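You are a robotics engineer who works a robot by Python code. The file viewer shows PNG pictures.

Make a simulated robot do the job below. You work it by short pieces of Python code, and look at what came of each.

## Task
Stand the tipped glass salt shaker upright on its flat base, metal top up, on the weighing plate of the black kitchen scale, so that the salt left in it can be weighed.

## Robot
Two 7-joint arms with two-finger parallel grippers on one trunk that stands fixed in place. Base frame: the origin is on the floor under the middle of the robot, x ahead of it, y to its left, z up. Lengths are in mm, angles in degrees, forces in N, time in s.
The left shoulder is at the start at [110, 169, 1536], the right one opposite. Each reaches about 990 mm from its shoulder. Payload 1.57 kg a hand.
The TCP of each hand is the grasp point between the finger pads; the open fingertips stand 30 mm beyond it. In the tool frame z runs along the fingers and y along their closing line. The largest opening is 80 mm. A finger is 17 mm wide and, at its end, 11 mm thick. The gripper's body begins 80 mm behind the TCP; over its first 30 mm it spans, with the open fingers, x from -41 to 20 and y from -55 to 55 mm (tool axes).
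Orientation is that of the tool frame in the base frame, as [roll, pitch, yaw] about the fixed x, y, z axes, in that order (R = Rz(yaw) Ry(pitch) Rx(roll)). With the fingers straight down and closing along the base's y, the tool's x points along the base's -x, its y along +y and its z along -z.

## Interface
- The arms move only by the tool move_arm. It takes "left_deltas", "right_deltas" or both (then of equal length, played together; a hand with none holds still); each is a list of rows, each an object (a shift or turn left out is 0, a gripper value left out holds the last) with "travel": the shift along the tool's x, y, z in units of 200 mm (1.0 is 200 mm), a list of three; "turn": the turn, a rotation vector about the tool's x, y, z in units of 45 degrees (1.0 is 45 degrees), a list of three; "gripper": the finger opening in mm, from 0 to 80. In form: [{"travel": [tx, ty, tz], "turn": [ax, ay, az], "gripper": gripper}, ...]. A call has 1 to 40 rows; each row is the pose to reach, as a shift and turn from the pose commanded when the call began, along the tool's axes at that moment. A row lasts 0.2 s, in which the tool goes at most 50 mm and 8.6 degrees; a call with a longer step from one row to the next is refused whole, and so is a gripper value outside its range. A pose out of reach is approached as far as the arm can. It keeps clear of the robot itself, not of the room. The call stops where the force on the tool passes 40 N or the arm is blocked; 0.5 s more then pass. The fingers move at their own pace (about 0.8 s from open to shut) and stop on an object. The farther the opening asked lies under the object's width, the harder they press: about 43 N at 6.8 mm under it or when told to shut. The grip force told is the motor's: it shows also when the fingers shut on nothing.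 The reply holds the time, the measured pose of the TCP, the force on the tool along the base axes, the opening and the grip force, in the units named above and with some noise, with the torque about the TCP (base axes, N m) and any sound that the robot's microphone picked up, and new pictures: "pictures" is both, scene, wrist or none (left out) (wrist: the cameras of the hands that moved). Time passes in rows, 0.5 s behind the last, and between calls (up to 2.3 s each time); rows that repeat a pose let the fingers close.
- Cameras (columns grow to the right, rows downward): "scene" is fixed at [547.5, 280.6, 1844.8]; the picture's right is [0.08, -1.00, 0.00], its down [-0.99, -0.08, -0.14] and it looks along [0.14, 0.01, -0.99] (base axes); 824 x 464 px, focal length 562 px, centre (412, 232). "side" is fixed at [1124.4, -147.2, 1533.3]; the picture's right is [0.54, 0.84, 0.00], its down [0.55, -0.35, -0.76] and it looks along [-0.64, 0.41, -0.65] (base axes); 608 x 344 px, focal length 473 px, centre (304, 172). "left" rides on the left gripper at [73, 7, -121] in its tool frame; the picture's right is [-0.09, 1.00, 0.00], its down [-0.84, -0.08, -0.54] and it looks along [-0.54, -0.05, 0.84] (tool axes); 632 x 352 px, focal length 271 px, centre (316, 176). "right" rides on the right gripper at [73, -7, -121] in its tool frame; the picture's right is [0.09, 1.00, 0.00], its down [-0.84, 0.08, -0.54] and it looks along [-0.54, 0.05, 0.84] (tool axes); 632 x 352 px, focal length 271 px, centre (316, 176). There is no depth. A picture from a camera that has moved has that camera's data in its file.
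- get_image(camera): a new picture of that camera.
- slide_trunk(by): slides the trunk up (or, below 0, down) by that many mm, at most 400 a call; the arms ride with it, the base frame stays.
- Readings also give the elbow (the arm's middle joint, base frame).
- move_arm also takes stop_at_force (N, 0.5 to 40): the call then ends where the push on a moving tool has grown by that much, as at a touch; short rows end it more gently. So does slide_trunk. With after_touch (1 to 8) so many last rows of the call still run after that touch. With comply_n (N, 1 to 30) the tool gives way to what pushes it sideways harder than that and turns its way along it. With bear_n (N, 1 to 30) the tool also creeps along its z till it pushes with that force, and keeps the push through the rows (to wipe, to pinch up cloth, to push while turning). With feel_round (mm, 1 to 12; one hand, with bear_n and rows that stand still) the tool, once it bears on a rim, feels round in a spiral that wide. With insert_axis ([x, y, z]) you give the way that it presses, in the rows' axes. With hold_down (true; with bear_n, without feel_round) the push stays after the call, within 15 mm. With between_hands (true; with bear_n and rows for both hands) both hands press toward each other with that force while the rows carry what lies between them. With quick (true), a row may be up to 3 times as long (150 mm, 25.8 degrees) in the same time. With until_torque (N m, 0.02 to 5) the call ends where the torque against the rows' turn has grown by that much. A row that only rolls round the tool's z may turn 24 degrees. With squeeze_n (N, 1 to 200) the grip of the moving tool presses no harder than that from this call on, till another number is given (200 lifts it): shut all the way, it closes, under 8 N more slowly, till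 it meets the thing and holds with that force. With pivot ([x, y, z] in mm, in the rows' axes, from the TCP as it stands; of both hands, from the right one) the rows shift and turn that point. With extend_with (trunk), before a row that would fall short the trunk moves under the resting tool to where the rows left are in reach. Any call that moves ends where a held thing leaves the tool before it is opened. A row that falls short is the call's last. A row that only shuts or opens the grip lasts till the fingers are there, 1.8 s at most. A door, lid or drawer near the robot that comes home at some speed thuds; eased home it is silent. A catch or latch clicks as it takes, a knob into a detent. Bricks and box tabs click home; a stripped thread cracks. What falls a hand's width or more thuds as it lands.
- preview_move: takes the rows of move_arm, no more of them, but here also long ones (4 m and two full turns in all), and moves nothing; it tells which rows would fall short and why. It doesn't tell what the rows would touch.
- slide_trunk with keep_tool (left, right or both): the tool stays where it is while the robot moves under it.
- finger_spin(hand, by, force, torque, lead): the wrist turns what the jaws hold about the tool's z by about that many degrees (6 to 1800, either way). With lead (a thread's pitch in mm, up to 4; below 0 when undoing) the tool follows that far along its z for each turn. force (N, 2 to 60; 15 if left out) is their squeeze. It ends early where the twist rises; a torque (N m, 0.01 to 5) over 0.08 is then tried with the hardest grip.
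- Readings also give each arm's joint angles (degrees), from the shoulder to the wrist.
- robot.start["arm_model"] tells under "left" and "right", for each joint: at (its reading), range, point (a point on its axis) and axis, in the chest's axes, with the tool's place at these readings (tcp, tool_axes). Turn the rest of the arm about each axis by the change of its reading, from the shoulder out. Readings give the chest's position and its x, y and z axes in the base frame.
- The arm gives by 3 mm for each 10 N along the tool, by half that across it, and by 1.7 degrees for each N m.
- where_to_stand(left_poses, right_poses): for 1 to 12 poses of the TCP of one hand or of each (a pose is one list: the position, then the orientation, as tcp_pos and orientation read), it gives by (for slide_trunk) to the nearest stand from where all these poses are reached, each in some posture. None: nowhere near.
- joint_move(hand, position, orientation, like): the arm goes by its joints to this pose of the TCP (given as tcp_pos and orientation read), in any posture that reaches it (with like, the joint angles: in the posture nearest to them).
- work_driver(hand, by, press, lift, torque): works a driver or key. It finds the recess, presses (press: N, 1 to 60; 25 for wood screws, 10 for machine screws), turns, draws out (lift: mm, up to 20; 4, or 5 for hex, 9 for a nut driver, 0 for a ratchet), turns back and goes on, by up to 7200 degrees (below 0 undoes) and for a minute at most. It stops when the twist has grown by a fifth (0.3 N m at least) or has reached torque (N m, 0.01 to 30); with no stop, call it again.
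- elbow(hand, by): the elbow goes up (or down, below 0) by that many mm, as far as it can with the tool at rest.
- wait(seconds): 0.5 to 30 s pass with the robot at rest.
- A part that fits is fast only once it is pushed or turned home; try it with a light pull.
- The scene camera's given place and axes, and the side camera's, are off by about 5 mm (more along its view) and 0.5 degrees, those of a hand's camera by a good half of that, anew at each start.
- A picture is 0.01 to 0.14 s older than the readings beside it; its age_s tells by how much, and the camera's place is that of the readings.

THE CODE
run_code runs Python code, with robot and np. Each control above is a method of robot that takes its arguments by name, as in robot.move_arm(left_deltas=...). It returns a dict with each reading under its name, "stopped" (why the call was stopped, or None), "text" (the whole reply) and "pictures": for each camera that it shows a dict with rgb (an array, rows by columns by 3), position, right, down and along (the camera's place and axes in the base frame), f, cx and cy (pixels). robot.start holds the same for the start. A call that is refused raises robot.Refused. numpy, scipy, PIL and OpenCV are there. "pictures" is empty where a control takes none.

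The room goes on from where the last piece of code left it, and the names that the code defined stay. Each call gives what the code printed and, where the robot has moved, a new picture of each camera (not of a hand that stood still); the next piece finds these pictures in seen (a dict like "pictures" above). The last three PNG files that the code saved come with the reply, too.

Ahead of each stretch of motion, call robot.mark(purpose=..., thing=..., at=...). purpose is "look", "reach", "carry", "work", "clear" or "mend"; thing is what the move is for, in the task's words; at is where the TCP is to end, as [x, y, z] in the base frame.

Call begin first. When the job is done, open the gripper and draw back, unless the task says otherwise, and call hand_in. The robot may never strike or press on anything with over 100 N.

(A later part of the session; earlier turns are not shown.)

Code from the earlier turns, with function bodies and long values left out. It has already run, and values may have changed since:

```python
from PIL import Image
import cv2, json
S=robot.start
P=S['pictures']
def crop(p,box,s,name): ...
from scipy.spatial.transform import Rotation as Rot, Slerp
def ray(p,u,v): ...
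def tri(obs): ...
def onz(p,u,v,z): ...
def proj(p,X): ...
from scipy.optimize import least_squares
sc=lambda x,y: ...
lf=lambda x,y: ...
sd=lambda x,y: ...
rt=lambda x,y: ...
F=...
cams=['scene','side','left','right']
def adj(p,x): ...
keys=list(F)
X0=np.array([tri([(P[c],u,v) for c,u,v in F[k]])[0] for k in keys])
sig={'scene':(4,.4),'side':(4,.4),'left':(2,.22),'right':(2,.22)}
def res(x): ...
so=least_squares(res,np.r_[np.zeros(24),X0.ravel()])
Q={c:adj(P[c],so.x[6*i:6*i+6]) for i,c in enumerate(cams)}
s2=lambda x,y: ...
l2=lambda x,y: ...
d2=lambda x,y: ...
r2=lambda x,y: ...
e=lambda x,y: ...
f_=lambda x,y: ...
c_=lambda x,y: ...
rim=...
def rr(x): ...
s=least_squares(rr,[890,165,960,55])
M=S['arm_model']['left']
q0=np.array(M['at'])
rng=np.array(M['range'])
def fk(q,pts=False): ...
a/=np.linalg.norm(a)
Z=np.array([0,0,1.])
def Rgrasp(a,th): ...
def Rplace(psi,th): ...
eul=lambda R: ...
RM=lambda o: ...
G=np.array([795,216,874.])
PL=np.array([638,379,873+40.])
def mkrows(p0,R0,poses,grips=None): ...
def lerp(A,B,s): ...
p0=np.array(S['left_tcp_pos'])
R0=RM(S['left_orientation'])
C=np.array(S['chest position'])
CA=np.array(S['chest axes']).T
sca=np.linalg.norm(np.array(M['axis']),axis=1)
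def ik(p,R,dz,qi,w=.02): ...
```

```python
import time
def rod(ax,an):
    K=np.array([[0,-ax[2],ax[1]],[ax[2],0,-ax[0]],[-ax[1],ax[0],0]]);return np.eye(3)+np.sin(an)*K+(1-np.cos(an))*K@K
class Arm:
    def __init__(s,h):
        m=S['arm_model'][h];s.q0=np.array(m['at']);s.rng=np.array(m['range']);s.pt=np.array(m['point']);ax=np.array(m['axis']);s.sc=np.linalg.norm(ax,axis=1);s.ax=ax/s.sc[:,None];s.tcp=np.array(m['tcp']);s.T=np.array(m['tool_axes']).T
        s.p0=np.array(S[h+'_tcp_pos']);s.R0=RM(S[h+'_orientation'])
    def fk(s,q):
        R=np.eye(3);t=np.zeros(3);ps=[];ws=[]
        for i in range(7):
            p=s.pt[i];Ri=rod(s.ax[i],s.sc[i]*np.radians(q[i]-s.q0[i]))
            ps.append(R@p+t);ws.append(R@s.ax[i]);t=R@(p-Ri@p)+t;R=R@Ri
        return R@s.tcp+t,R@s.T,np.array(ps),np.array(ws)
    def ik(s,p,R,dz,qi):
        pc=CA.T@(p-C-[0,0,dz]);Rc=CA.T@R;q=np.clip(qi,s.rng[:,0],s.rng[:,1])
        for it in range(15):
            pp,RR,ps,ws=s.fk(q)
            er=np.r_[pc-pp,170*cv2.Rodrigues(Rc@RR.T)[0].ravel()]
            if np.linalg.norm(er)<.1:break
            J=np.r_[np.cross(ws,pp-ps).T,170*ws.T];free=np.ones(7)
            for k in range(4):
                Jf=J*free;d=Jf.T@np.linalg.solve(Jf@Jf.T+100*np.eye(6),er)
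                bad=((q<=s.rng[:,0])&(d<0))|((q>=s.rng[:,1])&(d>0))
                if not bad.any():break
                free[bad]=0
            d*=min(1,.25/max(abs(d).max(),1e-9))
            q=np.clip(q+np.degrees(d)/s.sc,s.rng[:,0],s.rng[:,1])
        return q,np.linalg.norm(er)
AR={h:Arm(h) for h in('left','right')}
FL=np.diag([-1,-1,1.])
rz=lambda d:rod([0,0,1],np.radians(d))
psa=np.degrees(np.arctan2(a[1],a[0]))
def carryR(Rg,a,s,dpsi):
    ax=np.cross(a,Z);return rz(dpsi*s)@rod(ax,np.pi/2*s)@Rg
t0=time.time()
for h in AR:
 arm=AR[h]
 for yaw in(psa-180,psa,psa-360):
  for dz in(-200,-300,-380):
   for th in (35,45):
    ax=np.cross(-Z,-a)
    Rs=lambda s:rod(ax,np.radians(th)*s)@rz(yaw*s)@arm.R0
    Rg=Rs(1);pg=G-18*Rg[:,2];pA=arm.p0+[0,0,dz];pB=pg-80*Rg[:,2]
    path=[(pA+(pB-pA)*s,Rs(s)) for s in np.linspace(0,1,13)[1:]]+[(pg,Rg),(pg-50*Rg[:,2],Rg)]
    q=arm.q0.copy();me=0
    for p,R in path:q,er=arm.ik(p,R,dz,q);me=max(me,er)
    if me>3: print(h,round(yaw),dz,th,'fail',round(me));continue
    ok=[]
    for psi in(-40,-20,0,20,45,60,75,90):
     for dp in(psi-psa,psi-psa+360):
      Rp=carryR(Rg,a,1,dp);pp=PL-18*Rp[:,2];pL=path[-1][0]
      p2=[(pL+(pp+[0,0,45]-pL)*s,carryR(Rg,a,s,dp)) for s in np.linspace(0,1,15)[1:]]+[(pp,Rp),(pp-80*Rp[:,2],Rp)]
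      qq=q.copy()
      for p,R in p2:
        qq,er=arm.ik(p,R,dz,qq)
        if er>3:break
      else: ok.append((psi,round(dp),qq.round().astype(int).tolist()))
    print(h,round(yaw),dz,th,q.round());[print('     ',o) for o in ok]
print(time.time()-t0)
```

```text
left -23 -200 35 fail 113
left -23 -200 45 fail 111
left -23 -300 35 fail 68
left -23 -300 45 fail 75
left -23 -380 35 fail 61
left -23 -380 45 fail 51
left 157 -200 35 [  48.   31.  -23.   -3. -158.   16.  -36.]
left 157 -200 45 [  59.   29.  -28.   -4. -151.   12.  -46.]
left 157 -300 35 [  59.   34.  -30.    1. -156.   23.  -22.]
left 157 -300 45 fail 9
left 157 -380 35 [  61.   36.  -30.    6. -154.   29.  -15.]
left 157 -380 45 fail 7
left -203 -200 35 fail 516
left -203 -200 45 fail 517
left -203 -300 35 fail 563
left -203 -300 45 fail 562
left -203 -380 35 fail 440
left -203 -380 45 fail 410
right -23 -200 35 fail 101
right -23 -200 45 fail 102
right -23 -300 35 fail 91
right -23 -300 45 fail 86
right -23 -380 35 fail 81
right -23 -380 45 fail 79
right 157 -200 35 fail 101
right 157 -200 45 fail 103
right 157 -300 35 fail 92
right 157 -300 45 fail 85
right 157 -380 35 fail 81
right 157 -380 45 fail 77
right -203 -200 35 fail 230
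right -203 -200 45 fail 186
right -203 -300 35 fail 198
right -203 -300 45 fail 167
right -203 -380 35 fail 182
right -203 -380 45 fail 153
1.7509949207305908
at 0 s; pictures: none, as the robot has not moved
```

```python
def Rt(psi,el,roll): return Rplace(psi,el)@rz(roll)   # roll 0: camera on top
psg=psa-180
arm=AR['left']
def marg(q): return np.minimum(q-arm.rng[:,0],arm.rng[:,1]-q)*arm.sc
for dz in(-150,-200,-250,-300):
   for th in (35,40,45,50):
    ax=np.cross(-Z,-a)
    Rs=lambda s:rod(ax,np.radians(th)*s)@rz(psa*s)@arm.R0
    Rg=Rs(1);pg=G-18*Rg[:,2];pA=arm.p0+[0,0,dz];pB=pg-70*Rg[:,2]+[0,0,15]
    path=[(pA+(pB-pA)*s,Rs(s)) for s in np.linspace(0,1,13)[1:]]+[(pg,Rg),(pg-25*Rg[:,2]+[0,0,30],Rg)]
    q=arm.q0.copy();me=0
    for p,R in path:q,er=arm.ik(p,R,dz,q);me=max(me,er)
    print(dz,th,round(me),q.round())
    for psi in(-60,-45,-30,-15,0,15):
     for dr in(180,-180):
      Rp=Rt(psi,th,dr);pp=PL-18*Rp[:,2];pL=path[-1][0]
      p2=[(pL+(pp+[0,0,40]-pL)*s,Rt(psg+(psi-psg)*s,90-th+(2*th-90)*s,dr*s)) for s in np.linspace(0,1,15)[1:]]+[(pp,Rp),(pp-80*Rp[:,2],Rp)]
      qq=q.copy();m2=0
      for p,R in p2:
        qq,er=arm.ik(p,R,dz,qq);m2=max(m2,er)
      if m2<15: print('     ',psi,dr,round(m2),qq.round(), robot.preview_move(left_deltas=mkrows(pA,R0,path+p2))['text'][:170])
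```

```text
7. -104.   15.   48.] left hand would fall short: row 3, 4, 5, 6, 7, 8, 9, 10, 11, 12, 13, 14, 16 (row 3: joint 3, 5 at its end (1 is at the shoulder); short by 16.0 mm and 14.0 degrees; anoth
      -15 -180 5 [ 94.  36. -36. -17. -77.  13.  54.] left hand would fall short: row 3, 4, 5, 6, 7, 8, 9, 10, 11, 12, 13, 14, 15, 16 (row 3: joint 3, 5 at its end (1 is at the shoulder); short by 16.0 mm and 14.0 degrees; a
-200 35 0 [  45.   31.  -21.   -3. -159.   17.  -34.]
      -60 -180 0 [  59.   29.   -2.   -3. -131.   34.   64.] left hand would fall short: row 5, 6, 7, 8, 9, 10, 11, 12, 17, 18, 19, 20 (row 5: joint 3, 5 at its end (1 is at the shoulder); short by 3.0 mm and 3.0 degrees; another p
      -45 -180 0 [  72.   32.  -10.  -12. -120.   25.   51.] left hand would fall short: row 5, 6, 7, 8, 9, 10, 11, 12, 16, 17, 18, 19, 20, 21, 22, 23, 24, 25, 26, 27 (row 5: joint 3, 5 at its end (1 is at the shoulder); short by 3
      -30 -180 0 [ 96.  33. -29. -16. -89.  19.  39.] left hand would fall short: row 5, 6, 7, 8, 9, 10, 11, 12, 16, 17, 18, 19, 20, 21, 22, 23, 24, 25, 26, 27, 28, 29, 30 (row 5: joint 3, 5 at its end (1 is at the shoulder)
-200 40 0 [  53.   30.  -26.   -2. -159.   16.  -34.]
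      -60 -180 0 [  60.   30.   -4.   -4. -134.   32.   65.] left hand would fall short: row 4, 5, 6, 7, 8, 9, 10, 11, 12, 13, 14, 15, 16, 17, 18, 19, 20, 21 (row 4: joint 3, 5 at its end (1 is at the shoulder); short by 5.0 mm and
      -45 -180 0 [  73.   33.  -13.  -11. -121.   24.   57.] left hand would fall short: row 4, 5, 6, 7, 8, 9, 10, 11, 12, 13, 14, 15, 16, 17, 18, 19, 20, 21, 22, 23, 24, 25, 26, 27, 28, 30 (row 4: joint 3, 5 at its end (1 is at th
      -30 -180 0 [ 94.  35. -30. -15. -92.  19.  50.] left hand would fall short: row 4, 5, 6, 7, 8, 9, 10, 11, 12, 13, 14, 15, 16, 17, 18, 19, 20, 21, 22, 23, 24, 25, 26, 27, 28, 29, 30 (row 4: joint 3, 5 at its end (1 is a
-200 45 0 [  56.   29.  -27.   -3. -154.   13.  -41.]
      -60 -180 0 [  58.   32.   -4.   -5. -138.   31.   65.] left hand would fall short: row 3, 4, 5, 6, 7, 8, 9, 10, 11, 12, 13, 14, 15, 16, 17, 18, 19, 20, 21, 22, 23 (row 3: joint 3, 5 at its end (1 is at the shoulder); short by
      -45 -180 0 [  67.   34.  -10.  -12. -126.   23.   59.] left hand would fall short: row 3, 4, 5, 6, 7, 8, 9, 10, 11, 12, 13, 14, 15, 16, 17, 18, 19, 20, 21, 22, 23, 24, 25, 26, 27, 28, 29, 30 (row 3: joint 3, 5 at its end (1 i
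      -30 -180 0 [ 85.  37. -25. -17. -95.  18.  49.] left hand would fall short: row 3, 4, 5, 6, 7, 8, 9, 10, 11, 12, 13, 14, 15, 16, 17, 18, 19, 20, 21, 22, 23, 24, 25, 26, 27, 28, 29, 30 (row 3: joint 3, 5 at its end (1 i
-200 50 5 [  59.   28.  -27.   -4. -142.   11.  -56.]
      -60 -180 0 [  53.   33.   -2.   -6. -142.   30.   66.] left hand would fall short: row 3, 4, 5, 6, 7, 8, 9, 10, 11, 12, 13, 14, 15, 16, 17 (row 3: joint 3, 5 at its end (1 is at the shoulder); short by 9.0 mm and 11.0 degrees
      -45 -180 0 [  59.   35.   -5.  -12. -133.   23.   63.] left hand would fall short: row 3, 4, 5, 6, 7, 8, 9, 10, 11, 12, 13, 14, 15, 16, 17 (row 3: joint 3, 5 at its end (1 is at the shoulder); short by 9.0 mm and 11.0 degrees
      -30 -180 4 [  74.   37.  -17.  -17. -108.   18.   56.] left hand would fall short: row 3, 4, 5, 6, 7, 8, 9, 10, 11, 12, 13, 14, 15, 16 (row 3: joint 3, 5 at its end (1 is at the shoulder); short by 9.0 mm and 11.0 degrees; an
-250 35 0 [  50.   33.  -25.   -1. -158.   20.  -28.]
      -60 -180 0 [  64.   31.   -5.   -4. -129.   34.   67.] left hand would fall short: row 7, 8, 9, 10, 11, 12, 16, 17, 18, 19, 20 (row 7: joint 3, 5 at its end (1 is at the shoulder); short by 9.0 mm and 14.0 degrees; another po
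      -45 -180 0 [  80.   34.  -16.  -11. -115.   26.   58.] left hand would fall short: row 7, 8, 9, 10, 11, 12, 15, 16, 17, 18, 19, 20, 21, 22, 23, 24, 25, 26 (row 7: joint 3, 5 at its end (1 is at the shoulder); short by 9.0 mm 
      -30 -180 4 [106.  37. -36. -12. -90.  21.  62.] left hand would fall short: row 7, 8, 9, 10, 11, 12, 15, 16, 17, 18, 19, 20, 21, 22, 23, 24, 25, 26, 27, 28, 29, 30 (row 7: joint 3, 5 at its end (1 is at the shoulder); 
-250 40 0 [  58.   32.  -29.   -1. -157.   18.  -28.]
      -60 -180 0 [  65.   33.   -8.   -4. -131.   33.   69.] left hand would fall short: row 5, 6, 7, 8, 9, 10, 11, 12, 13, 14, 15, 16, 17, 18, 19, 20 (row 5: joint 3, 5 at its end (1 is at the shoulder); short by 9.0 mm and 14.0 d
      -45 -180 0 [  81.   36.  -19.  -11. -116.   25.   64.] left hand would fall short: row 5, 6, 7, 8, 9, 10, 11, 12, 13, 14, 15, 16, 17, 18, 19, 20, 21, 22, 23, 24, 25, 26, 27, 28, 29, 30 (row 5: joint 3, 5 at its end (1 is at t
      -30 -180 11 [ 105.   37.  -36.   -8. -102.   22.   80.] left hand would fall short: row 5, 6, 7, 8, 9, 10, 11, 12, 13, 14, 15, 16, 17, 18, 19, 20, 21, 22, 23, 24, 25, 26, 27, 28, 29, 30 (row 5: joint 3, 5 at its end (1 is at t
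-250 45 4 [  59.   32.  -29.   -3. -149.   15.  -37.]
      -60 -180 0 [  60.   34.   -6.   -5. -136.   32.   69.] left hand would fall short: row 4, 5, 6, 7, 8, 9, 10, 11, 12, 13, 14, 15, 16, 17, 18, 19, 20, 21, 22, 23, 24, 25, 26, 27, 28, 29, 30 (row 4: joint 3, 5 at its end (1 is a
      -45 -180 0 [  69.   37.  -12.  -12. -124.   25.   64.] left hand would fall short: row 4, 5, 6, 7, 8, 9, 10, 11, 12, 13, 14, 15, 16, 17, 18, 19, 20, 21, 22, 23, 24, 25, 26 (row 4: joint 3, 5 at its end (1 is at the shoulder);
-250 50 9 [  61.   32.  -29.   -4. -136.   12.  -53.]
      -60 -180 0 [  55.   35.   -4.   -6. -140.   32.   70.] left hand would fall short: row 3, 4, 5, 6, 7, 8, 9, 10, 11, 12, 13, 14, 15, 16, 17 (row 3: joint 3, 5 at its end (1 is at the shoulder); short by 4.0 mm and 7.0 degrees;
      -45 -180 0 [  19.   37.   24.   -6. -158.   31.   70.] left hand would fall short: row 3, 4, 5, 6, 7, 8, 9, 10, 11, 12, 13, 14, 15, 16, 17, 18, 19, 20, 21, 22, 23, 24, 25, 26, 27, 28, 29, 30 (row 3: joint 3, 5 at its end (1 i
-300 35 0 [  55.   34.  -28.    2. -157.   23.  -22.]
      -60 -180 0 [  70.   33.   -9.   -3. -125.   35.   74.] left hand would fall short: row 10, 11, 12, 17 (row 10: joint 3, 5 at its end (1 is at the shoulder); short by 3.0 mm and 7.0 degrees; another posture of the arm reaches 
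      -45 -180 0 [  92.   37.  -25.   -8. -108.   28.   72.] left hand would fall short: row 10, 11, 12, 16, 17, 30 (row 10: joint 3, 5 at its end (1 is at the shoulder); short by 3.0 mm and 7.0 degrees; another posture of the arm 
-300 40 0 [  61.   34.  -31.    2. -156.   21.  -22.]
      -60 -180 0 [  70.   34.  -11.   -3. -127.   34.   76.] left hand would fall short: row 6, 7, 8, 9, 10, 11, 12, 13, 14, 15, 16, 17 (row 6: joint 3, 5 at its end (1 is at the shoulder); short by 8.0 mm and 14.0 degrees; another
      -45 -180 0 [  96.   37.  -29.   -5. -112.   28.   87.] left hand would fall short: row 6, 7, 8, 9, 10, 11, 12, 13, 14, 15, 16, 17, 30 (row 6: joint 3, 5 at its end (1 is at the shoulder); short by 8.0 mm and 14.0 degrees; ano
-300 45 7 [  63.   35.  -31.   -1. -146.   17.  -30.]
      -60 -180 0 [  63.   36.   -8.   -5. -132.   34.   75.] left hand would fall short: row 4, 5, 6, 7, 8, 9, 10, 11, 12, 13, 14, 15, 16, 17 (row 4: joint 3, 5 at its end (1 is at the shoulder); short by 3.0 mm and 7.0 degrees; an
      -45 -180 0 [  98.   37.  -31.   -1. -117.   29.   99.] left hand would fall short: row 4, 5, 6, 7, 8, 9, 10, 11, 12, 13, 14, 15, 16, 17, 28, 30 (row 4: joint 3, 5 at its end (1 is at the shoulder); short by 3.0 mm and 7.0 deg
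-300 50 13 [  64.   35.  -31.   -4. -133.   14.  -45.]
      -60 -180 0 [  61.   37.   -7.   -5. -136.   33.   77.] left hand would fall short: row 3, 4, 5, 6, 7, 8, 9, 10, 11, 12, 13, 14, 15, 16, 17, 24, 25, 26, 27, 28, 29, 30 (row 3: joint 3, 5 at its end (1 is at the shoulder); shor
      -45 -180 0 [  97.   37.  -32.    1. -122.   30.  109.] left hand would fall short: row 3, 4, 5, 6, 7, 8, 9, 10, 11, 12, 13, 14, 15, 16, 17, 27, 28, 30 (row 3: joint 3, 5 at its end (1 is at the shoulder); short by 2.0 mm and
at 0 s; pictures: scene, side
```

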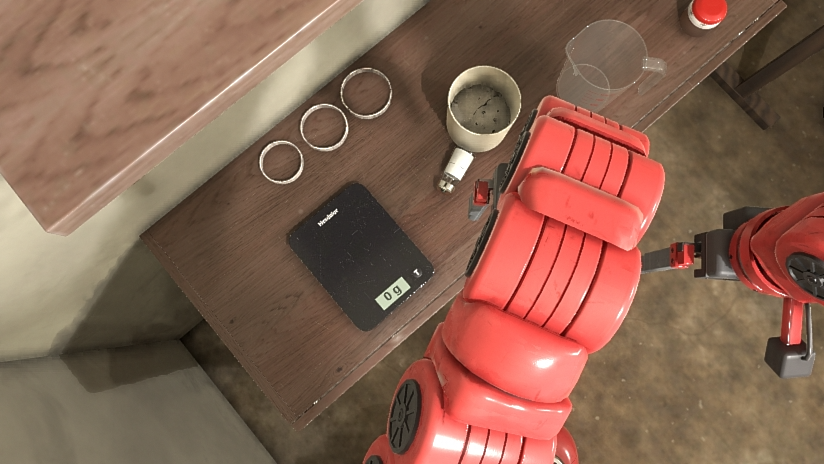

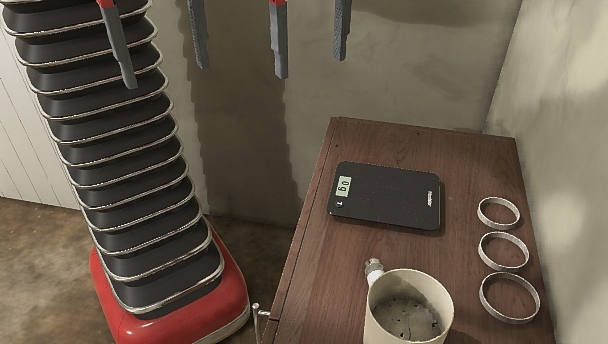

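```python
print('other branch')
for dz in(-200,-300,-380):
  for th in(35,42):
    Rg=Rgrasp(a,th);pg=G-18*Rg[:,2]
    q=np.array([55,33,-25,0,20,-20,0.])
    for k in range(3):q,er=arm.ik(pg-70*Rg[:,2],Rg,dz,q)
    q,er=arm.ik(pg,Rg,dz,q);print(dz,th,q.round(),round(er))
    pL=pg+15*a+[0,0,45]
    for psi in(30,45,60,75):
      Rp=Rplace(psi,th);pp=PL-18*Rp[:,2];qq=q.copy();m2=0
      for p,R in [lerp((pL,Rg),(pp+[0,0,40],Rp),s) for s in np.linspace(0,1,15)]+[(pp,Rp),(pp-70*Rp[:,2],Rp)]:
        qq,er=arm.ik(p,R,dz,qq);m2=max(m2,er)
      print('    ',psi,round(m2),qq.round())
print('flipped')
for dz in(-280,-330):
   for th in (30,35):
    ax=np.cross(-Z,-a)
    Rs=lambda s:rod(ax,np.radians(th)*s*s)@rz(psa*s)@arm.R0
    Rg=Rs(1);pg=G-18*Rg[:,2];pA=arm.p0+[0,0,dz];pB=pg+10*a+[0,0,70]
    path=[(pA+(pB-pA)*s,Rs(s)) for s in np.linspace(0,1,13)[1:]]+[(pg,Rg),(pg+15*a+[0,0,45],Rg)]
    q=arm.q0.copy();me=0
    for p,R in path:q,er=arm.ik(p,R,dz,q);me=max(me,er)
    print(dz,th,round(me),q.round())
    for psi in(-60,-75,-90):
      Rp=Rt(psi,th,180);pp=PL-18*Rp[:,2];pL=path[-1][0]
      p2=[lerp((pL,Rg),(pp+[0,0,40],Rp),s) for s in np.linspace(0,1,15)[1:]]+[(pp,Rp),(pp-80*Rp[:,2],Rp)]
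      qq=q.copy();m2=0
      for p,R in p2:
        qq,er=arm.ik(p,R,dz,qq);m2=max(m2,er)
      print('     ',psi,round(m2),qq.round(),(C+[0,0,dz]+CA@arm.fk(qq)[2][3]).round(), robot.preview_move(left_deltas=mkrows(pA,R0,path+p2))['text'][:170])
```

```text
other branch
-200 35 [ 47.  19. -23.  -2.  -8. -10. -28.] 0
     30 0 [  20.    9.    3.   27.   -3.  -27. -171.]
     45 2 [  29.    8.  -14.   26.  -40.  -23. -172.]
     60 13 [ 56.  33. -36. -17. -81. -16. -32.]
     75 0 [ 58.  27. -36. -11. -73. -23. -47.]
-200 42 [ 51.  16. -25.   0. -10.  -9. -33.] 0
     30 0 [  19.   12.    4.   26.   -0.  -30. -171.]
     45 0 [  29.   11.  -13.   25.  -37.  -28. -172.]
     60 0 [  47.    2.  -36.   21.  -90.  -17. -155.]
     75 0 [ 56.  34. -36. -15. -55. -16. -46.]
-300 35 [ 51.  23. -28.  -2.  -5. -13. -22.] 0
     30 0 [  16.   17.    7.   28.    4.  -36. -170.]
     45 0 [  18.   17.   -2.   27.  -27.  -35. -172.]
     60 0 [  41.    8.  -36.   23.  -89.  -20. -163.]
     75 0 [  46.   11.  -36.   17. -102.  -26. -133.]
-300 42 [ 52.  19. -29.   3.  -9. -15. -28.] 0
     30 0 [  15.   19.    9.   26.    7.  -38. -170.]
     45 8 [  20.   19.   -3.   26.  -26.  -37. -172.]
     60 0 [  45.   11.  -36.   21.  -85.  -25. -162.]
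     75 0 [  49.   15.  -35.   15.  -90.  -30. -130.]
-380 35 [ 50.  28. -28.  -1.   6. -16. -21.] 0
     30 56 [  58.   21.  -36.   19.  -50.  -34. -172.]
     45 29 [  48.   17.  -36.   21.  -73.  -30. -172.]
     60 0 [  43.   15.  -36.   22.  -86.  -28. -165.]
     75 0 [  48.   20.  -35.   14.  -88.  -32. -133.]
-380 42 [ 52.  24. -30.   3.  -2. -17. -23.] 0
     30 37 [  60.   22.  -36.   18.  -45.  -35. -172.]
     45 13 [  52.   19.  -36.   20.  -66.  -33. -172.]
     60 0 [  49.   19.  -36.   18.  -77.  -32. -158.]
     75 0 [  52.   24.  -35.   10.  -69.  -35. -121.]
flipped
-280 30 5 [  40.   35.  -18.   -3. -156.   22.  -31.]
      -60 0 [  52.   31.    5.   -3. -128.   37.   65.] [ 363.  505. 1152.] left hand would fall short: row 17, 18, 19, 20, 21, 22, 23, 24, 25, 26, 27, 28, 29, 30 (row 17: the arm can't take that pose from this posture; short by 12.0 mm and 292.0
      -75 42 [  55.   31.    1.   -1. -125.   39.   64.] [ 373.  504. 1143.] left hand would fall short: row 17, 18, 19, 20, 21, 22, 23, 24, 25, 26, 27, 28, 29, 30 (row 17: the arm can't take that pose from this posture; short by 13.0 mm and 297.0
      -90 93 [  54.   32.   -1.   -3. -126.   39.   55.] [ 389.  489. 1162.] left hand would fall short: row 18, 19, 20, 21, 22, 23, 24, 25, 26, 27, 28, 29, 30 (row 18: the arm can't take that pose from this posture; short by 13.0 mm and 315.0 deg
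-280 35 2 [  45.   35.  -21.   -4. -151.   19.  -35.]
      -60 0 [  54.   33.    3.   -4. -132.   36.   65.] [ 367.  500. 1179.] left hand would fall short: row 17 (row 17: the arm can't take that pose from this posture; short by 12.0 mm and 280.0 degrees; another posture of the arm reaches the las
      -75 31 [  53.   31.    1.   -1. -130.   39.   65.] [ 382.  494. 1154.] left hand would fall short: row 17, 24, 25, 26, 27, 28, 29, 30 (row 17: the arm can't take that pose from this posture; short by 12.0 mm and 281.0 degrees; no clear postu
      -90 70 [  50.   32.    1.   -1. -133.   39.   56.] [ 397.  479. 1165.] left hand would fall short: row 17, 21, 22, 23, 24, 25, 26, 27, 28, 29, 30 (row 17: the arm can't take that pose from this posture; short by 11.0 mm and 284.0 degrees; no
-330 30 2 [  43.   36.  -20.   -1. -154.   25.  -27.]
      -60 0 [  51.   33.    5.   -4. -128.   38.   69.] [ 359.  500. 1136.] left hand would fall short: row 17 (row 17: the arm can't take that pose from this posture; short by 12.0 mm and 300.0 degrees; another posture of the arm reaches the las
      -75 43 [  68.   32.   -8.   -0. -119.   39.   74.] [ 356.  515. 1108.] left hand would fall short: row 17, 20, 21, 22, 23, 24, 25, 26, 27, 28, 29, 30 (row 17: the arm can't take that pose from this posture; short by 12.0 mm and 302.0 degrees
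      -90 95 [  68.   33.  -11.   -1. -118.   39.   65.] [ 369.  500. 1124.] left hand would fall short: row 18, 19, 20, 21, 22, 23, 24, 25, 26, 27, 28, 29, 30 (row 18: the arm can't take that pose from this posture; short by 13.0 mm and 324.0 deg
-330 35 0 [  52.   36.  -25.   -0. -151.   23.  -25.]
      -60 0 [  58.   35.   -1.   -4. -129.   36.   71.] [ 359.  499. 1161.] left hand would fall short: row 17 (row 17: joint 2 at its end (1 is at the shoulder); short by 11.0 mm and 284.0 degrees; another posture of the arm reaches the last pos
      -75 36 [  55.   34.   -0.   -2. -128.   39.   67.] [ 374.  493. 1143.] left hand would fall short: row 17, 23, 24, 25, 26, 27, 28, 29, 30 (row 17: joint 2 at its end (1 is at the shoulder); short by 12.0 mm and 289.0 degrees; no clear postur
      -90 87 [  65.   33.  -10.   -1. -122.   39.   64.] [ 377.  491. 1137.] left hand would fall short: row 17, 21, 22, 23, 24, 25, 26, 27, 28, 29, 30 (row 17: the arm can't take that pose from this posture; short by 12.0 mm and 292.0 degrees; no
at 0 s; pictures: scene, side
```

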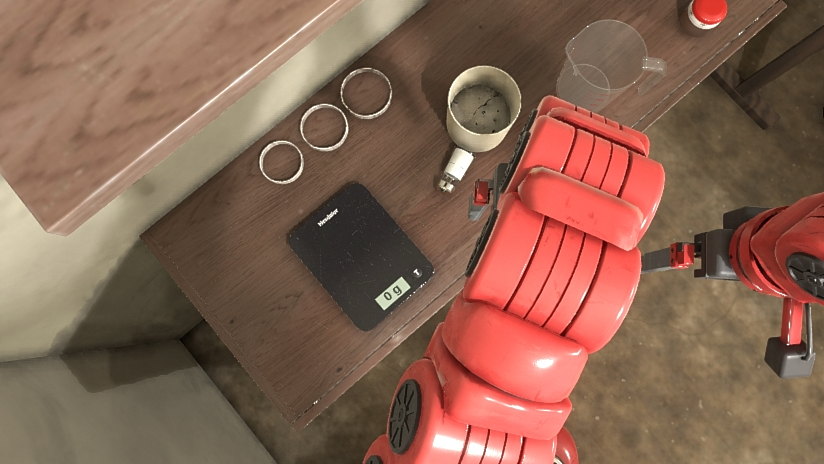

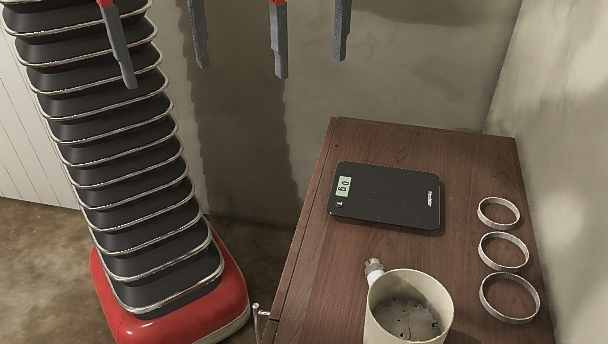

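```python
def mkrows(p0,R0,poses,grips=None):
    rows=[];last=np.zeros(3)
    for i,(p,R) in enumerate(poses):
        rv=Rot.from_matrix(R0.T@R).as_rotvec(degrees=True);n=np.linalg.norm(rv)
        if n>1e-6:
            alt=rv*(n-360)/n
            if np.linalg.norm(alt-last)<np.linalg.norm(rv-last):rv=alt
        last=rv
        r={'travel':[float(v) for v in R0.T@(p-p0)/200],'turn':[float(v) for v in rv/45]}
        if grips is not None and grips[i] is not None:r['gripper']=float(grips[i])
        rows.append(r)
    return rows
for dz in(-260,-290,-320):
   for th in (33,38):
    ax=np.cross(-Z,-a)
    Rs=lambda s:rod(ax,np.radians(th)*s*s)@rz(psa*s)@arm.R0
    Rg=Rs(1);pg=G-18*Rg[:,2];pA=arm.p0+[0,0,dz];pB=pg+8*a+[0,0,60]
    path=[(pA+(pB-pA)*s,Rs(s)) for s in np.linspace(0,1,13)[1:]]+[(pg,Rg),(pg+15*a+[0,0,45],Rg)]
    q=arm.q0.copy();me=0
    for p,R in path:q,er=arm.ik(p,R,dz,q);me=max(me,er)
    print(dz,th,round(me),q.round())
    for psi in(-40,-47,-54,-60):
      Rp=Rt(psi,th,180);pp=PL-18*Rp[:,2];pL=path[-1][0]
      p2=[lerp((pL,Rg),(pp+[0,0,30],Rp),s) for s in np.linspace(0,1,19)[1:]]+[(pp,Rp),(pp-60*Rp[:,2],Rp),(pp-90*Rp[:,2]+[0,0,50],Rp)]
      qq=q.copy();m2=0
      for p,R in p2:
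        qq,er=arm.ik(p,R,dz,qq);m2=max(m2,er)
      print('     ',psi,round(m2),qq.round(),(C+[0,0,dz]+CA@arm.fk(qq)[2][3]).round(), robot.preview_move(left_deltas=mkrows(pA,R0,path+p2))['text'][:170])
```

```text
-260 33 6 [  41.   34.  -18.   -4. -154.   19.  -36.]
      -40 11 [  27.   37.   27.   -8. -146.   33.   62.] [ 318.  446. 1237.] every row is in reach
      -47 0 [  59.   37.    1.  -12. -128.   30.   57.] [ 329.  501. 1268.] every row is in reach
      -54 0 [  56.   35.    3.   -8. -131.   34.   62.] [ 345.  501. 1242.] every row is in reach
      -60 0 [  53.   33.    4.   -4. -130.   38.   68.] [ 359.  502. 1209.] every row is in reach
-260 38 2 [  47.   34.  -21.   -5. -148.   16.  -40.]
      -40 0 [   8.   37.   35.   -1. -150.   37.   74.] [ 338.  387. 1216.] left hand would fall short: row 14, 15, 16, 34, 35 (row 14: joint 3, 5 at its end (1 is at the shoulder); short by 12.0 mm and 0.0 degrees; another posture of the arm rea
      -47 0 [  25.   37.   24.   -5. -148.   35.   68.] [ 345.  434. 1243.] left hand would fall short: row 14, 15 (row 14: joint 3, 5 at its end (1 is at the shoulder); short by 12.0 mm and 0.0 degrees; another posture of the arm reaches the las
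      -54 0 [  57.   36.    0.   -8. -133.   33.   66.] [ 350.  491. 1262.] left hand would fall short: row 14 (row 14: joint 3, 5 at its end (1 is at the shoulder); short by 12.0 mm and 0.0 degrees; another posture of the arm reaches the last po
      -60 0 [  55.   35.    2.   -4. -133.   36.   70.] [ 363.  493. 1232.] left hand would fall short: row 14 (row 14: joint 3, 5 at its end (1 is at the shoulder); short by 12.0 mm and 0.0 degrees; another posture of the arm reaches the last po
-290 33 3 [  43.   36.  -20.   -3. -152.   20.  -33.]
      -40 0 [   9.   37.   36.   -1. -145.   39.   75.] [ 329.  393. 1183.] every row is in reach
      -47 0 [  26.   37.   25.   -5. -144.   37.   68.] [ 335.  440. 1211.] every row is in reach
      -54 0 [  57.   36.    2.   -8. -130.   34.   66.] [ 340.  496. 1231.] every row is in reach
      -60 0 [  54.   34.    3.   -3. -129.   38.   72.] [ 355.  500. 1196.] every row is in reach
-290 38 1 [  48.   36.  -22.   -4. -146.   18.  -38.]
      -40 9 [   8.   37.   35.    0. -148.   39.   78.] [ 340.  386. 1186.] left hand would fall short: row 33, 34 (row 33: joint 5, 6 at its end (1 is at the shoulder); short by 11.0 mm and 0.0 degrees; another posture of the arm reaches the las
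      -47 1 [  19.   37.   28.   -2. -148.   39.   74.] [ 348.  416. 1205.] every row is in reach
      -54 0 [  40.   37.   13.   -6. -141.   36.   70.] [ 353.  463. 1232.] every row is in reach
      -60 0 [  55.   36.    1.   -4. -132.   37.   73.] [ 359.  490. 1217.] every row is in reach
-320 33 1 [  43.   37.  -20.   -3. -151.   22.  -32.]
      -40 0 [ 111.   37.  -35.    1. -104.   29.  105.] [ 244.  498. 1156.] every row is in reach
      -47 7 [  25.   37.   25.   -3. -142.   39.   74.] [ 338.  437. 1181.] every row is in reach
      -54 0 [  44.   37.   11.   -6. -136.   37.   70.] [ 342.  475. 1204.] every row is in reach
      -60 0 [  56.   35.    2.   -3. -127.   39.   76.] [ 351.  498. 1180.] every row is in reach
-320 38 0 [  53.   37.  -26.   -2. -147.   20.  -29.]
      -40 0 [ 109.   37.  -34.    4. -110.   30.  116.] [ 254.  496. 1156.] every row is in reach
      -47 0 [  99.   37.  -28.    1. -110.   32.  103.] [ 280.  503. 1171.] every row is in reach
      -54 0 [  84.   37.  -18.   -2. -115.   35.   89.] [ 315.  503. 1194.] every row is in reach
      -60 0 [  59.   36.   -1.   -3. -128.   38.   79.] [ 353.  491. 1199.] every row is in reach
at 0 s; pictures: scene, side
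```

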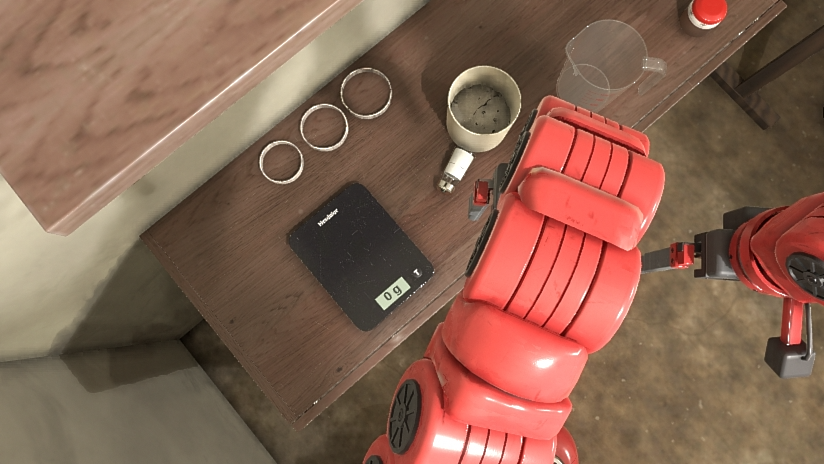

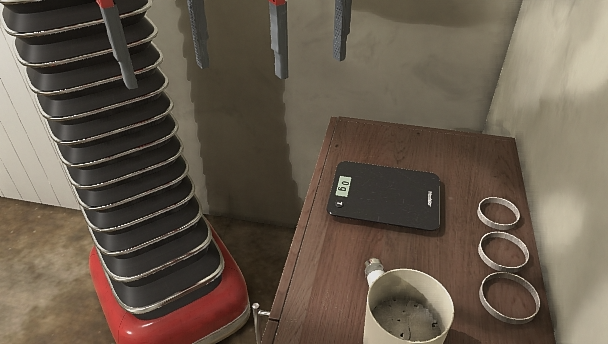

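```python
th=34;ax=np.cross(-Z,-a)
Rg=Rt(psg,90-th,0);pg=G-18*Rg[:,2];pB=pg+8*a+[0,0,62]
robot.mark(purpose='reach',thing='glass salt shaker',at=[float(v) for v in pg])
r=robot.slide_trunk(by=-280);print(r['text'])
def pose(r):return np.array(r['left_tcp_pos']),RM(r['left_orientation'])
def ease(n,k=3):
    v=np.minimum(np.minimum(np.arange(1,n+1),np.arange(n,0,-1))/k,1);return np.cumsum(v)/v.sum()
pA,RA=pose(r)
Rs0=lambda s:rod(ax,np.radians(th)*s*s)@rz(psa*s)@RA
dv=Rot.from_matrix(Rs0(1).T@Rg).as_rotvec()
ss=ease(24)
path=[(pA+(pB-pA)*s,Rs0(s)@Rot.from_rotvec(dv*s).as_matrix()) for s in ss]
rows=mkrows(pA,RA,path,[64]*len(path))
pv=robot.preview_move(left_deltas=rows)['text'];print(pv)
if r['stopped'] is None and 'every row' in pv:
    r=robot.move_arm(left_deltas=rows);print(r['text']);cmd=path[-1];print(cmd[0],eul(cmd[1]))
```

```text
t: 4.0
left_tcp_pos: [654.7, 169.7, 974.9]
left_orientation: [-179.9, -0.1, 179.9]
left_contact_force: [0.2, 0.0, -1.0]
left_moment: [-0.01, -0.03, -0.01]
left_finger_gap: 79.9
left_gripper_force: 0.1
left_joint angles: [50.2, 37.3, -31.4, 3.6, -158.9, 37.7, -160.6]
left_elbow: [469.3, 234.0, 1206.9]
right_tcp_pos: [607.5, -8.6, 993.1]
right_orientation: [-179.9, -0.1, 180.0]
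right_contact_force: [-0.6, -0.4, 0.0]
right_moment: [0.01, -0.04, 0.0]
right_finger_gap: 79.8
right_gripper_force: 0.2
right_joint angles: [38.0, 37.4, -34.2, 5.6, 23.6, -39.6, 40.6]
right_elbow: [459.8, -134.3, 1213.2]
trunk travel left (down, up): [-570.0, 320.0]
chest position: [4.3, 0.7, 1169.7]
chest axes: [[1.0, 0.0, -0.0033], [0.0, 1.0, -0.0004], [0.0033, 0.0004, 1.0]]
every row is in reach
t: 10.0
left_tcp_pos: [777.4, 223.0, 951.7]
left_orientation: [-179.9, -34.1, -23.3]
left_contact_force: [0.6, 0.1, 1.7]
left_moment: [0.02, 0.0, -0.03]
left_finger_gap: 63.9
left_gripper_force: 0.1
left_joint angles: [62.8, 33.9, -33.4, 1.9, -158.6, 23.1, -18.5]
left_elbow: [450.6, 302.7, 1154.2]
right_tcp_pos: [607.5, -8.3, 992.7]
right_orientation: [-180.0, -0.1, 180.0]
right_contact_force: [-0.1, 0.1, -0.1]
right_moment: [-0.01, -0.01, -0.02]
right_finger_gap: 79.8
right_gripper_force: 0.0
right_joint angles: [38.2, 37.8, -34.2, 5.3, 24.5, -39.3, 40.6]
right_elbow: [457.6, -132.4, 1212.1]
left joints allow a turn about the tool's z of: [150.0, -190.0]
trunk travel left (down, up): [-570.0, 320.0]
chest position: [4.2, 0.9, 1169.5]
chest axes: [[1.0, 0.0, -0.0033], [0.0, 1.0, -0.0006], [0.0033, 0.0006, 1.0]]
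[778.41 223.14 950.92] [180.   -34.   -23.28]
at 10 s; pictures: scene, right, left, side
```

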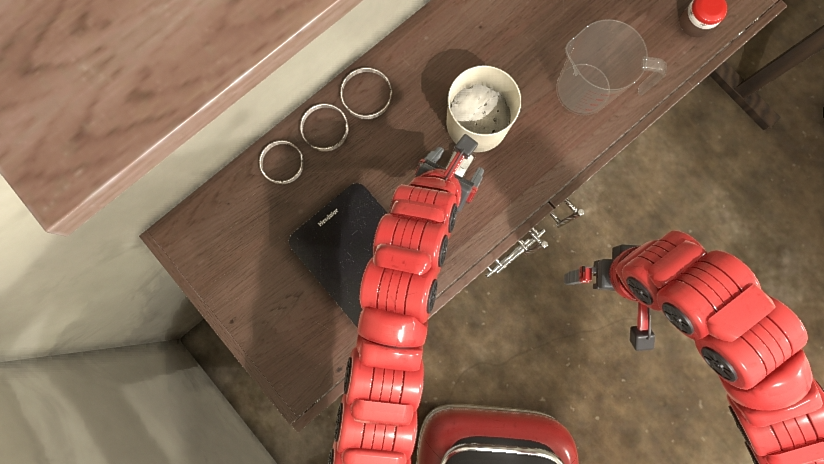

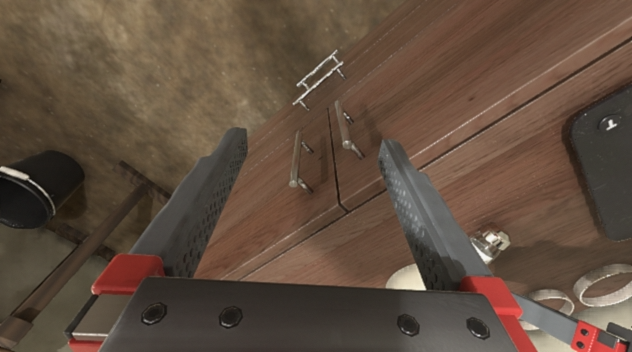

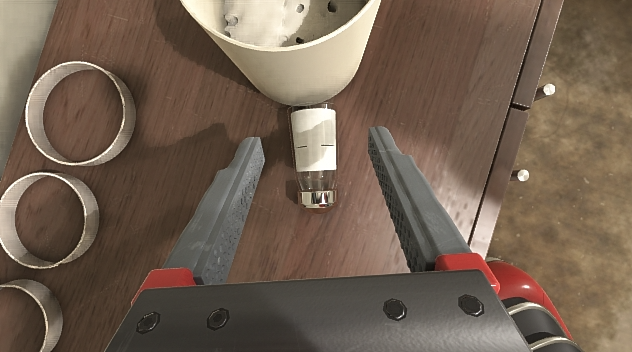

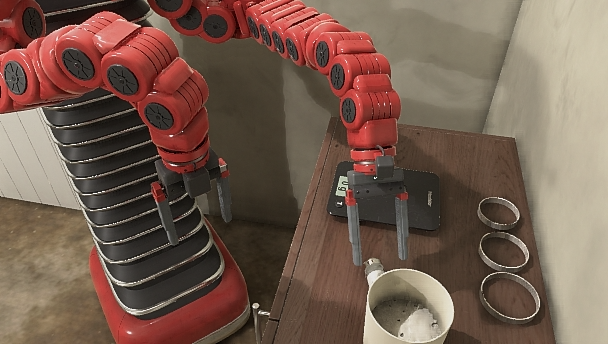

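```python
P1=dict(seen);r1=r
crop(P1['left'],(255,90,375,220),8,'a.png')
crop(P1['right'],(455,210,535,290),10,'b.png')
print({k:v for k,v in P1['left'].items() if k!='rgb'})
```

```text
{'position': array([ 769. ,  218.4, 1092.3]), 'right': array([-0.47, -0.88, -0.05]), 'down': array([-0.88,  0.47, -0.02]), 'along': array([ 0.04,  0.04, -1.  ]), 'f': 271.2, 'cx': 316.0, 'cy': 176.0, 'age_s': 0.05}
at 10 s; pictures: a.png, b.png
```

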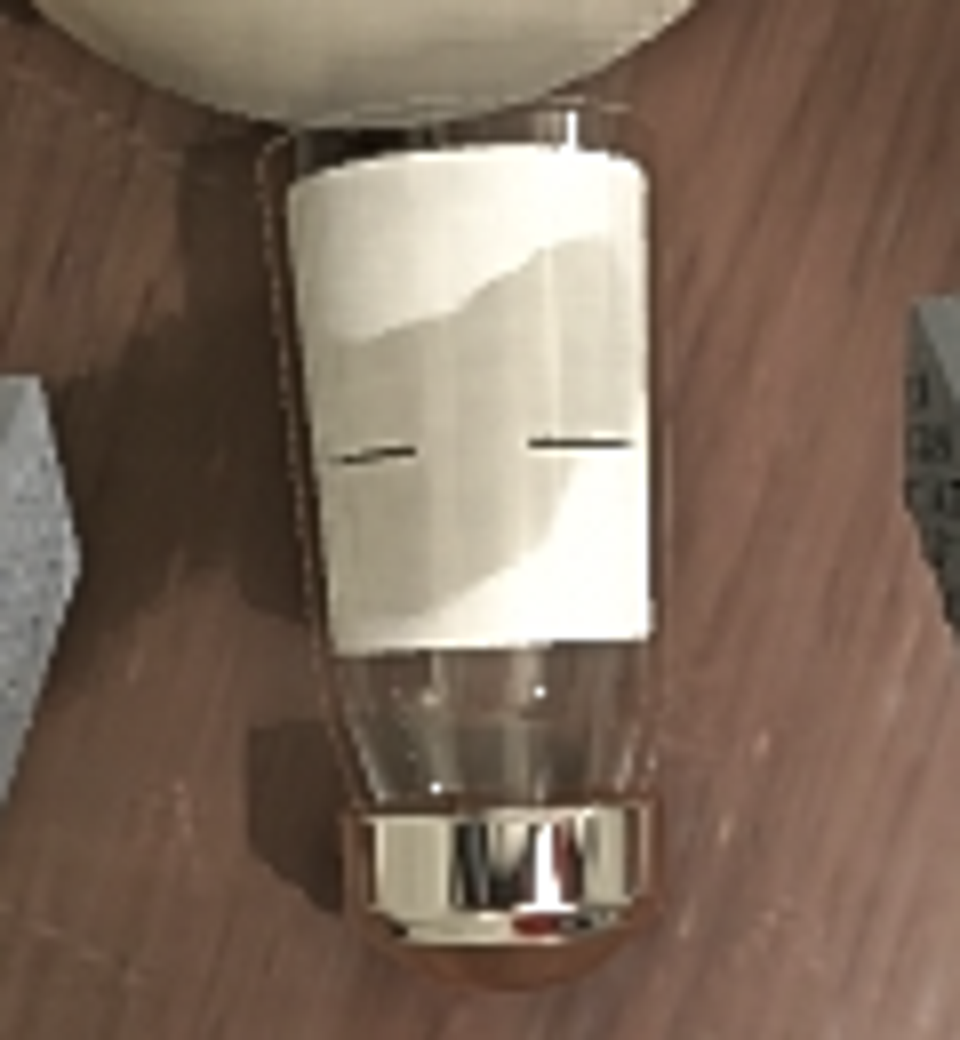

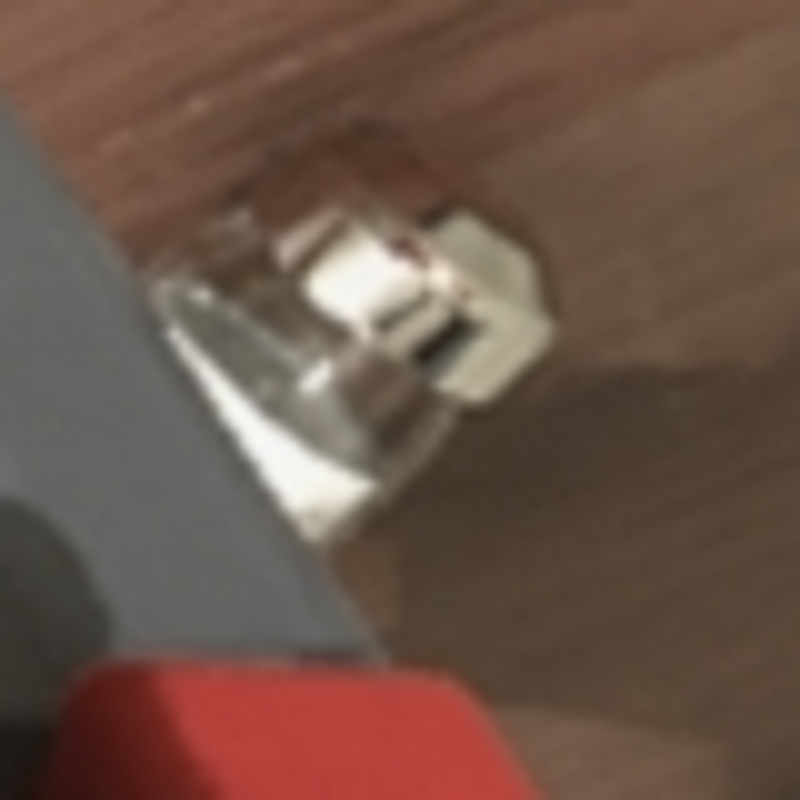

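```python
def handcal(p,Rnow,h='left'):
    i=cams.index(h);x=so.x[6*i:6*i+6];Rr=Rnow@AR[h].R0.T
    return adj(p,np.r_[Rr@x[:3],Rr@x[3:]])
p1,R1=pose(r1)
for nm,L1 in(('raw',P1['left']),('cal',handcal(P1['left'],R1))):
    k=lambda x,y:(L1,255+x/8,90+y/8)
    print(nm)
    print(' tri white top',*tri([s2(380,508),l2(440,325),k(492,648)]),' bot',*tri([s2(492,295),l2(360,520),k(468,178)]),'cap',*tri([s2(327,600),l2(488,240),k(502,862)]))
    mids=[]
    for n_,A,B,z in[('base',(258,152),(662,125),875),('w0',(288,190),(648,166),875),('w1',(334,657),(651,639),873),('g1',(312,660),(672,640),873),('cap0',(340,815),(660,800),872),('cap1',(345,915),(664,900),872)]:
        x1,x2=onz(*k(*A),z),onz(*k(*B),z);mids.append((x1+x2)/2);print(' ',n_,(x1+x2)/2,np.linalg.norm(x1-x2).round(1))
    print('  tip',onz(*k(508,990),872))
    d=mids[-1]-mids[1];print(np.degrees(np.arctan2(d[1],d[0])));d=mids[2]-mids[1];print(np.degrees(np.arctan2(d[1],d[0])))
    print('  tips',proj(L1,p1+R1@[5,32,30]),proj(L1,p1+R1@[5,-32,30]))
# table height from texture between the start and the present left pictures
def ortho(p,z,x0,x1,y0,y1,st=1.):
    xs,ys=np.meshgrid(np.arange(x0,x1,st),np.arange(y0,y1,st))
    uv=proj(p,np.stack([xs,ys,np.full_like(xs,z)],-1)).astype(np.float32)-.5
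    return cv2.remap(np.asarray(p['rgb']).astype(np.uint8),uv[...,0],uv[...,1],cv2.INTER_CUBIC)
ims=[ortho(p,855,720,920,60,460,.5) for p in(Q['left'],L1,Q['scene'])]
Image.fromarray(np.hstack(ims)).save('a.png')
```

```text
raw
 tri white top [781.49 222.2  876.59] [0.29 1.71 1.93]  bot [825.35 202.9  877.  ] [0.84 1.72 2.04] cap [761.89 231.55 880.82] [0.45 0.99 1.31]
  base [828.24 203.07 875.  ] 40.9
  w0 [824.3  204.21 875.  ] 36.4
  w1 [781.33 224.2  873.  ] 32.2
  g1 [781.18 224.35 873.  ] 36.5
  cap0 [766.7  231.12 872.  ] 32.6
  cap1 [757.52 235.45 872.  ] 32.4
  tip [749.95 238.98 872.  ]
154.9307749562061
155.05508650699508
  tips [367.16 132.98] [261.43 142.31]
cal
 tri white top [781.93 222.46 875.4 ] [0.53 1.86 2.39]  bot [826.3  203.07 874.89] [0.5  1.8  2.17] cap [762.17 231.82 880.06] [0.76 1.18 1.81]
  base [828.94 203.78 875.  ] 41.0
  w0 [824.99 204.92 875.  ] 36.5
  w1 [781.83 224.9  873.  ] 32.3
  g1 [781.68 225.06 873.  ] 36.7
  cap0 [767.13 231.82 872.  ] 32.7
  cap1 [757.92 236.15 872.  ] 32.5
  tip [750.31 239.68 872.  ]
155.02915087476586
155.15340286448466
  tips [368.48 133.36] [263.18 142.45]
at 10 s; pictures: a.png
```

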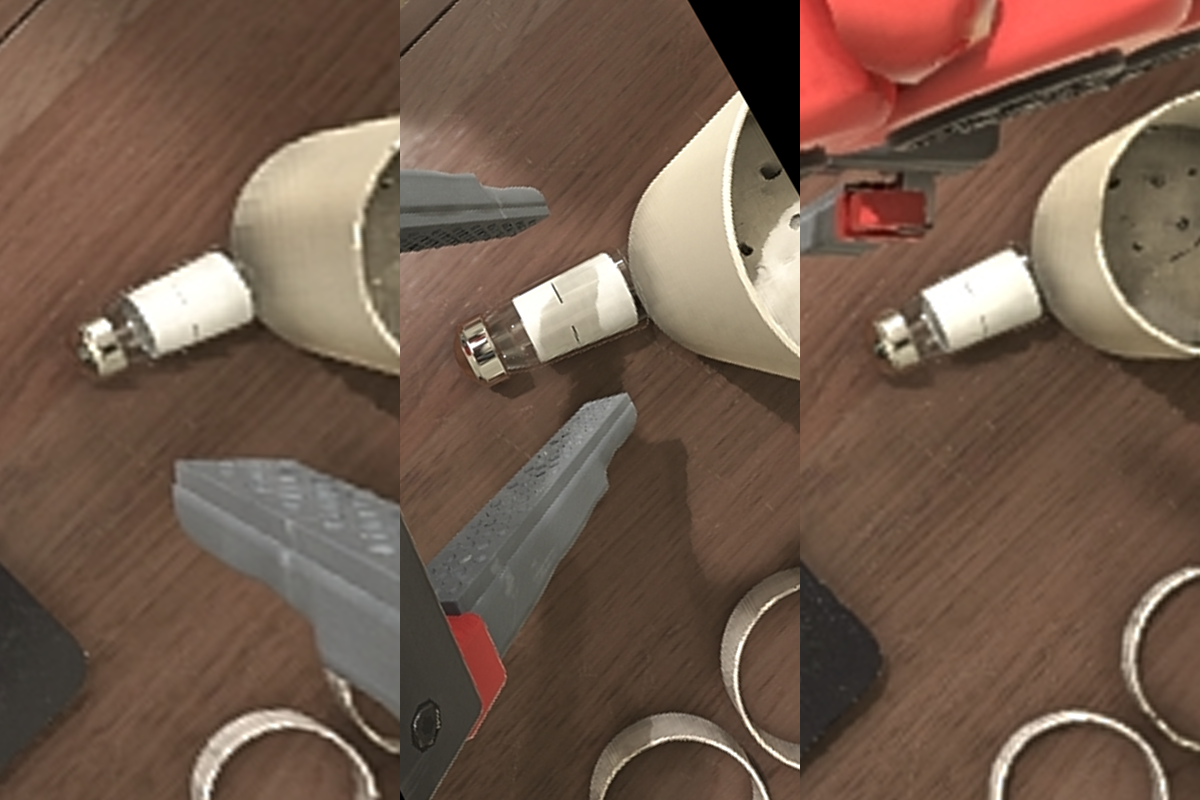

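```python
psa=155.05;psg=psa-180;a=np.array([np.cos(np.radians(psa)),np.sin(np.radians(psa)),0])
G=np.array([795.3,218.4,874.3])
Rg=Rt(psg,90-th,0);pg=G-18*Rg[:,2]
robot.mark(purpose='reach',thing='glass salt shaker',at=[float(v) for v in pg])
path=[lerp(cmd,(pg,Rg),s) for s in ease(6)]
rows=mkrows(*cmd,path)
pv=robot.preview_move(left_deltas=rows)['text'];print(pv)
if 'every row' in pv:
    r=robot.move_arm(left_deltas=rows);print(r['text']);cmd=path[-1];print(cmd[0],eul(cmd[1]))
```

```text
every row is in reach
t: 11.8
left_tcp_pos: [784.8, 223.6, 888.2]
left_orientation: [-180.0, -34.0, -24.6]
left_contact_force: [0.2, -0.3, 0.2]
left_moment: [-0.04, -0.05, -0.04]
left_finger_gap: 63.9
left_gripper_force: 0.0
left_joint angles: [59.2, 33.4, -31.9, -1.7, -157.2, 18.8, -25.2]
left_elbow: [463.6, 299.6, 1129.5]
right_tcp_pos: [607.6, -8.2, 992.7]
right_orientation: [-180.0, -0.1, 180.0]
right_contact_force: [-0.3, 0.7, -0.2]
right_moment: [-0.03, -0.01, -0.02]
right_finger_gap: 79.8
right_gripper_force: 0.1
right_joint angles: [38.6, 37.7, -34.5, 5.2, 24.3, -39.1, 40.6]
right_elbow: [458.8, -133.2, 1214.2]
left joints allow a turn about the tool's z of: [140.0, -200.0]
trunk travel left (down, up): [-570.0, 320.0]
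chest position: [3.7, 0.7, 1173.7]
chest axes: [[1.0, 0.0, -0.0033], [0.0, 1.0, -0.0006], [0.0033, 0.0006, 1.0]]
[786.17 222.65 889.22] [180.   -34.   -24.95]
at 12 s; pictures: scene, left, side
```

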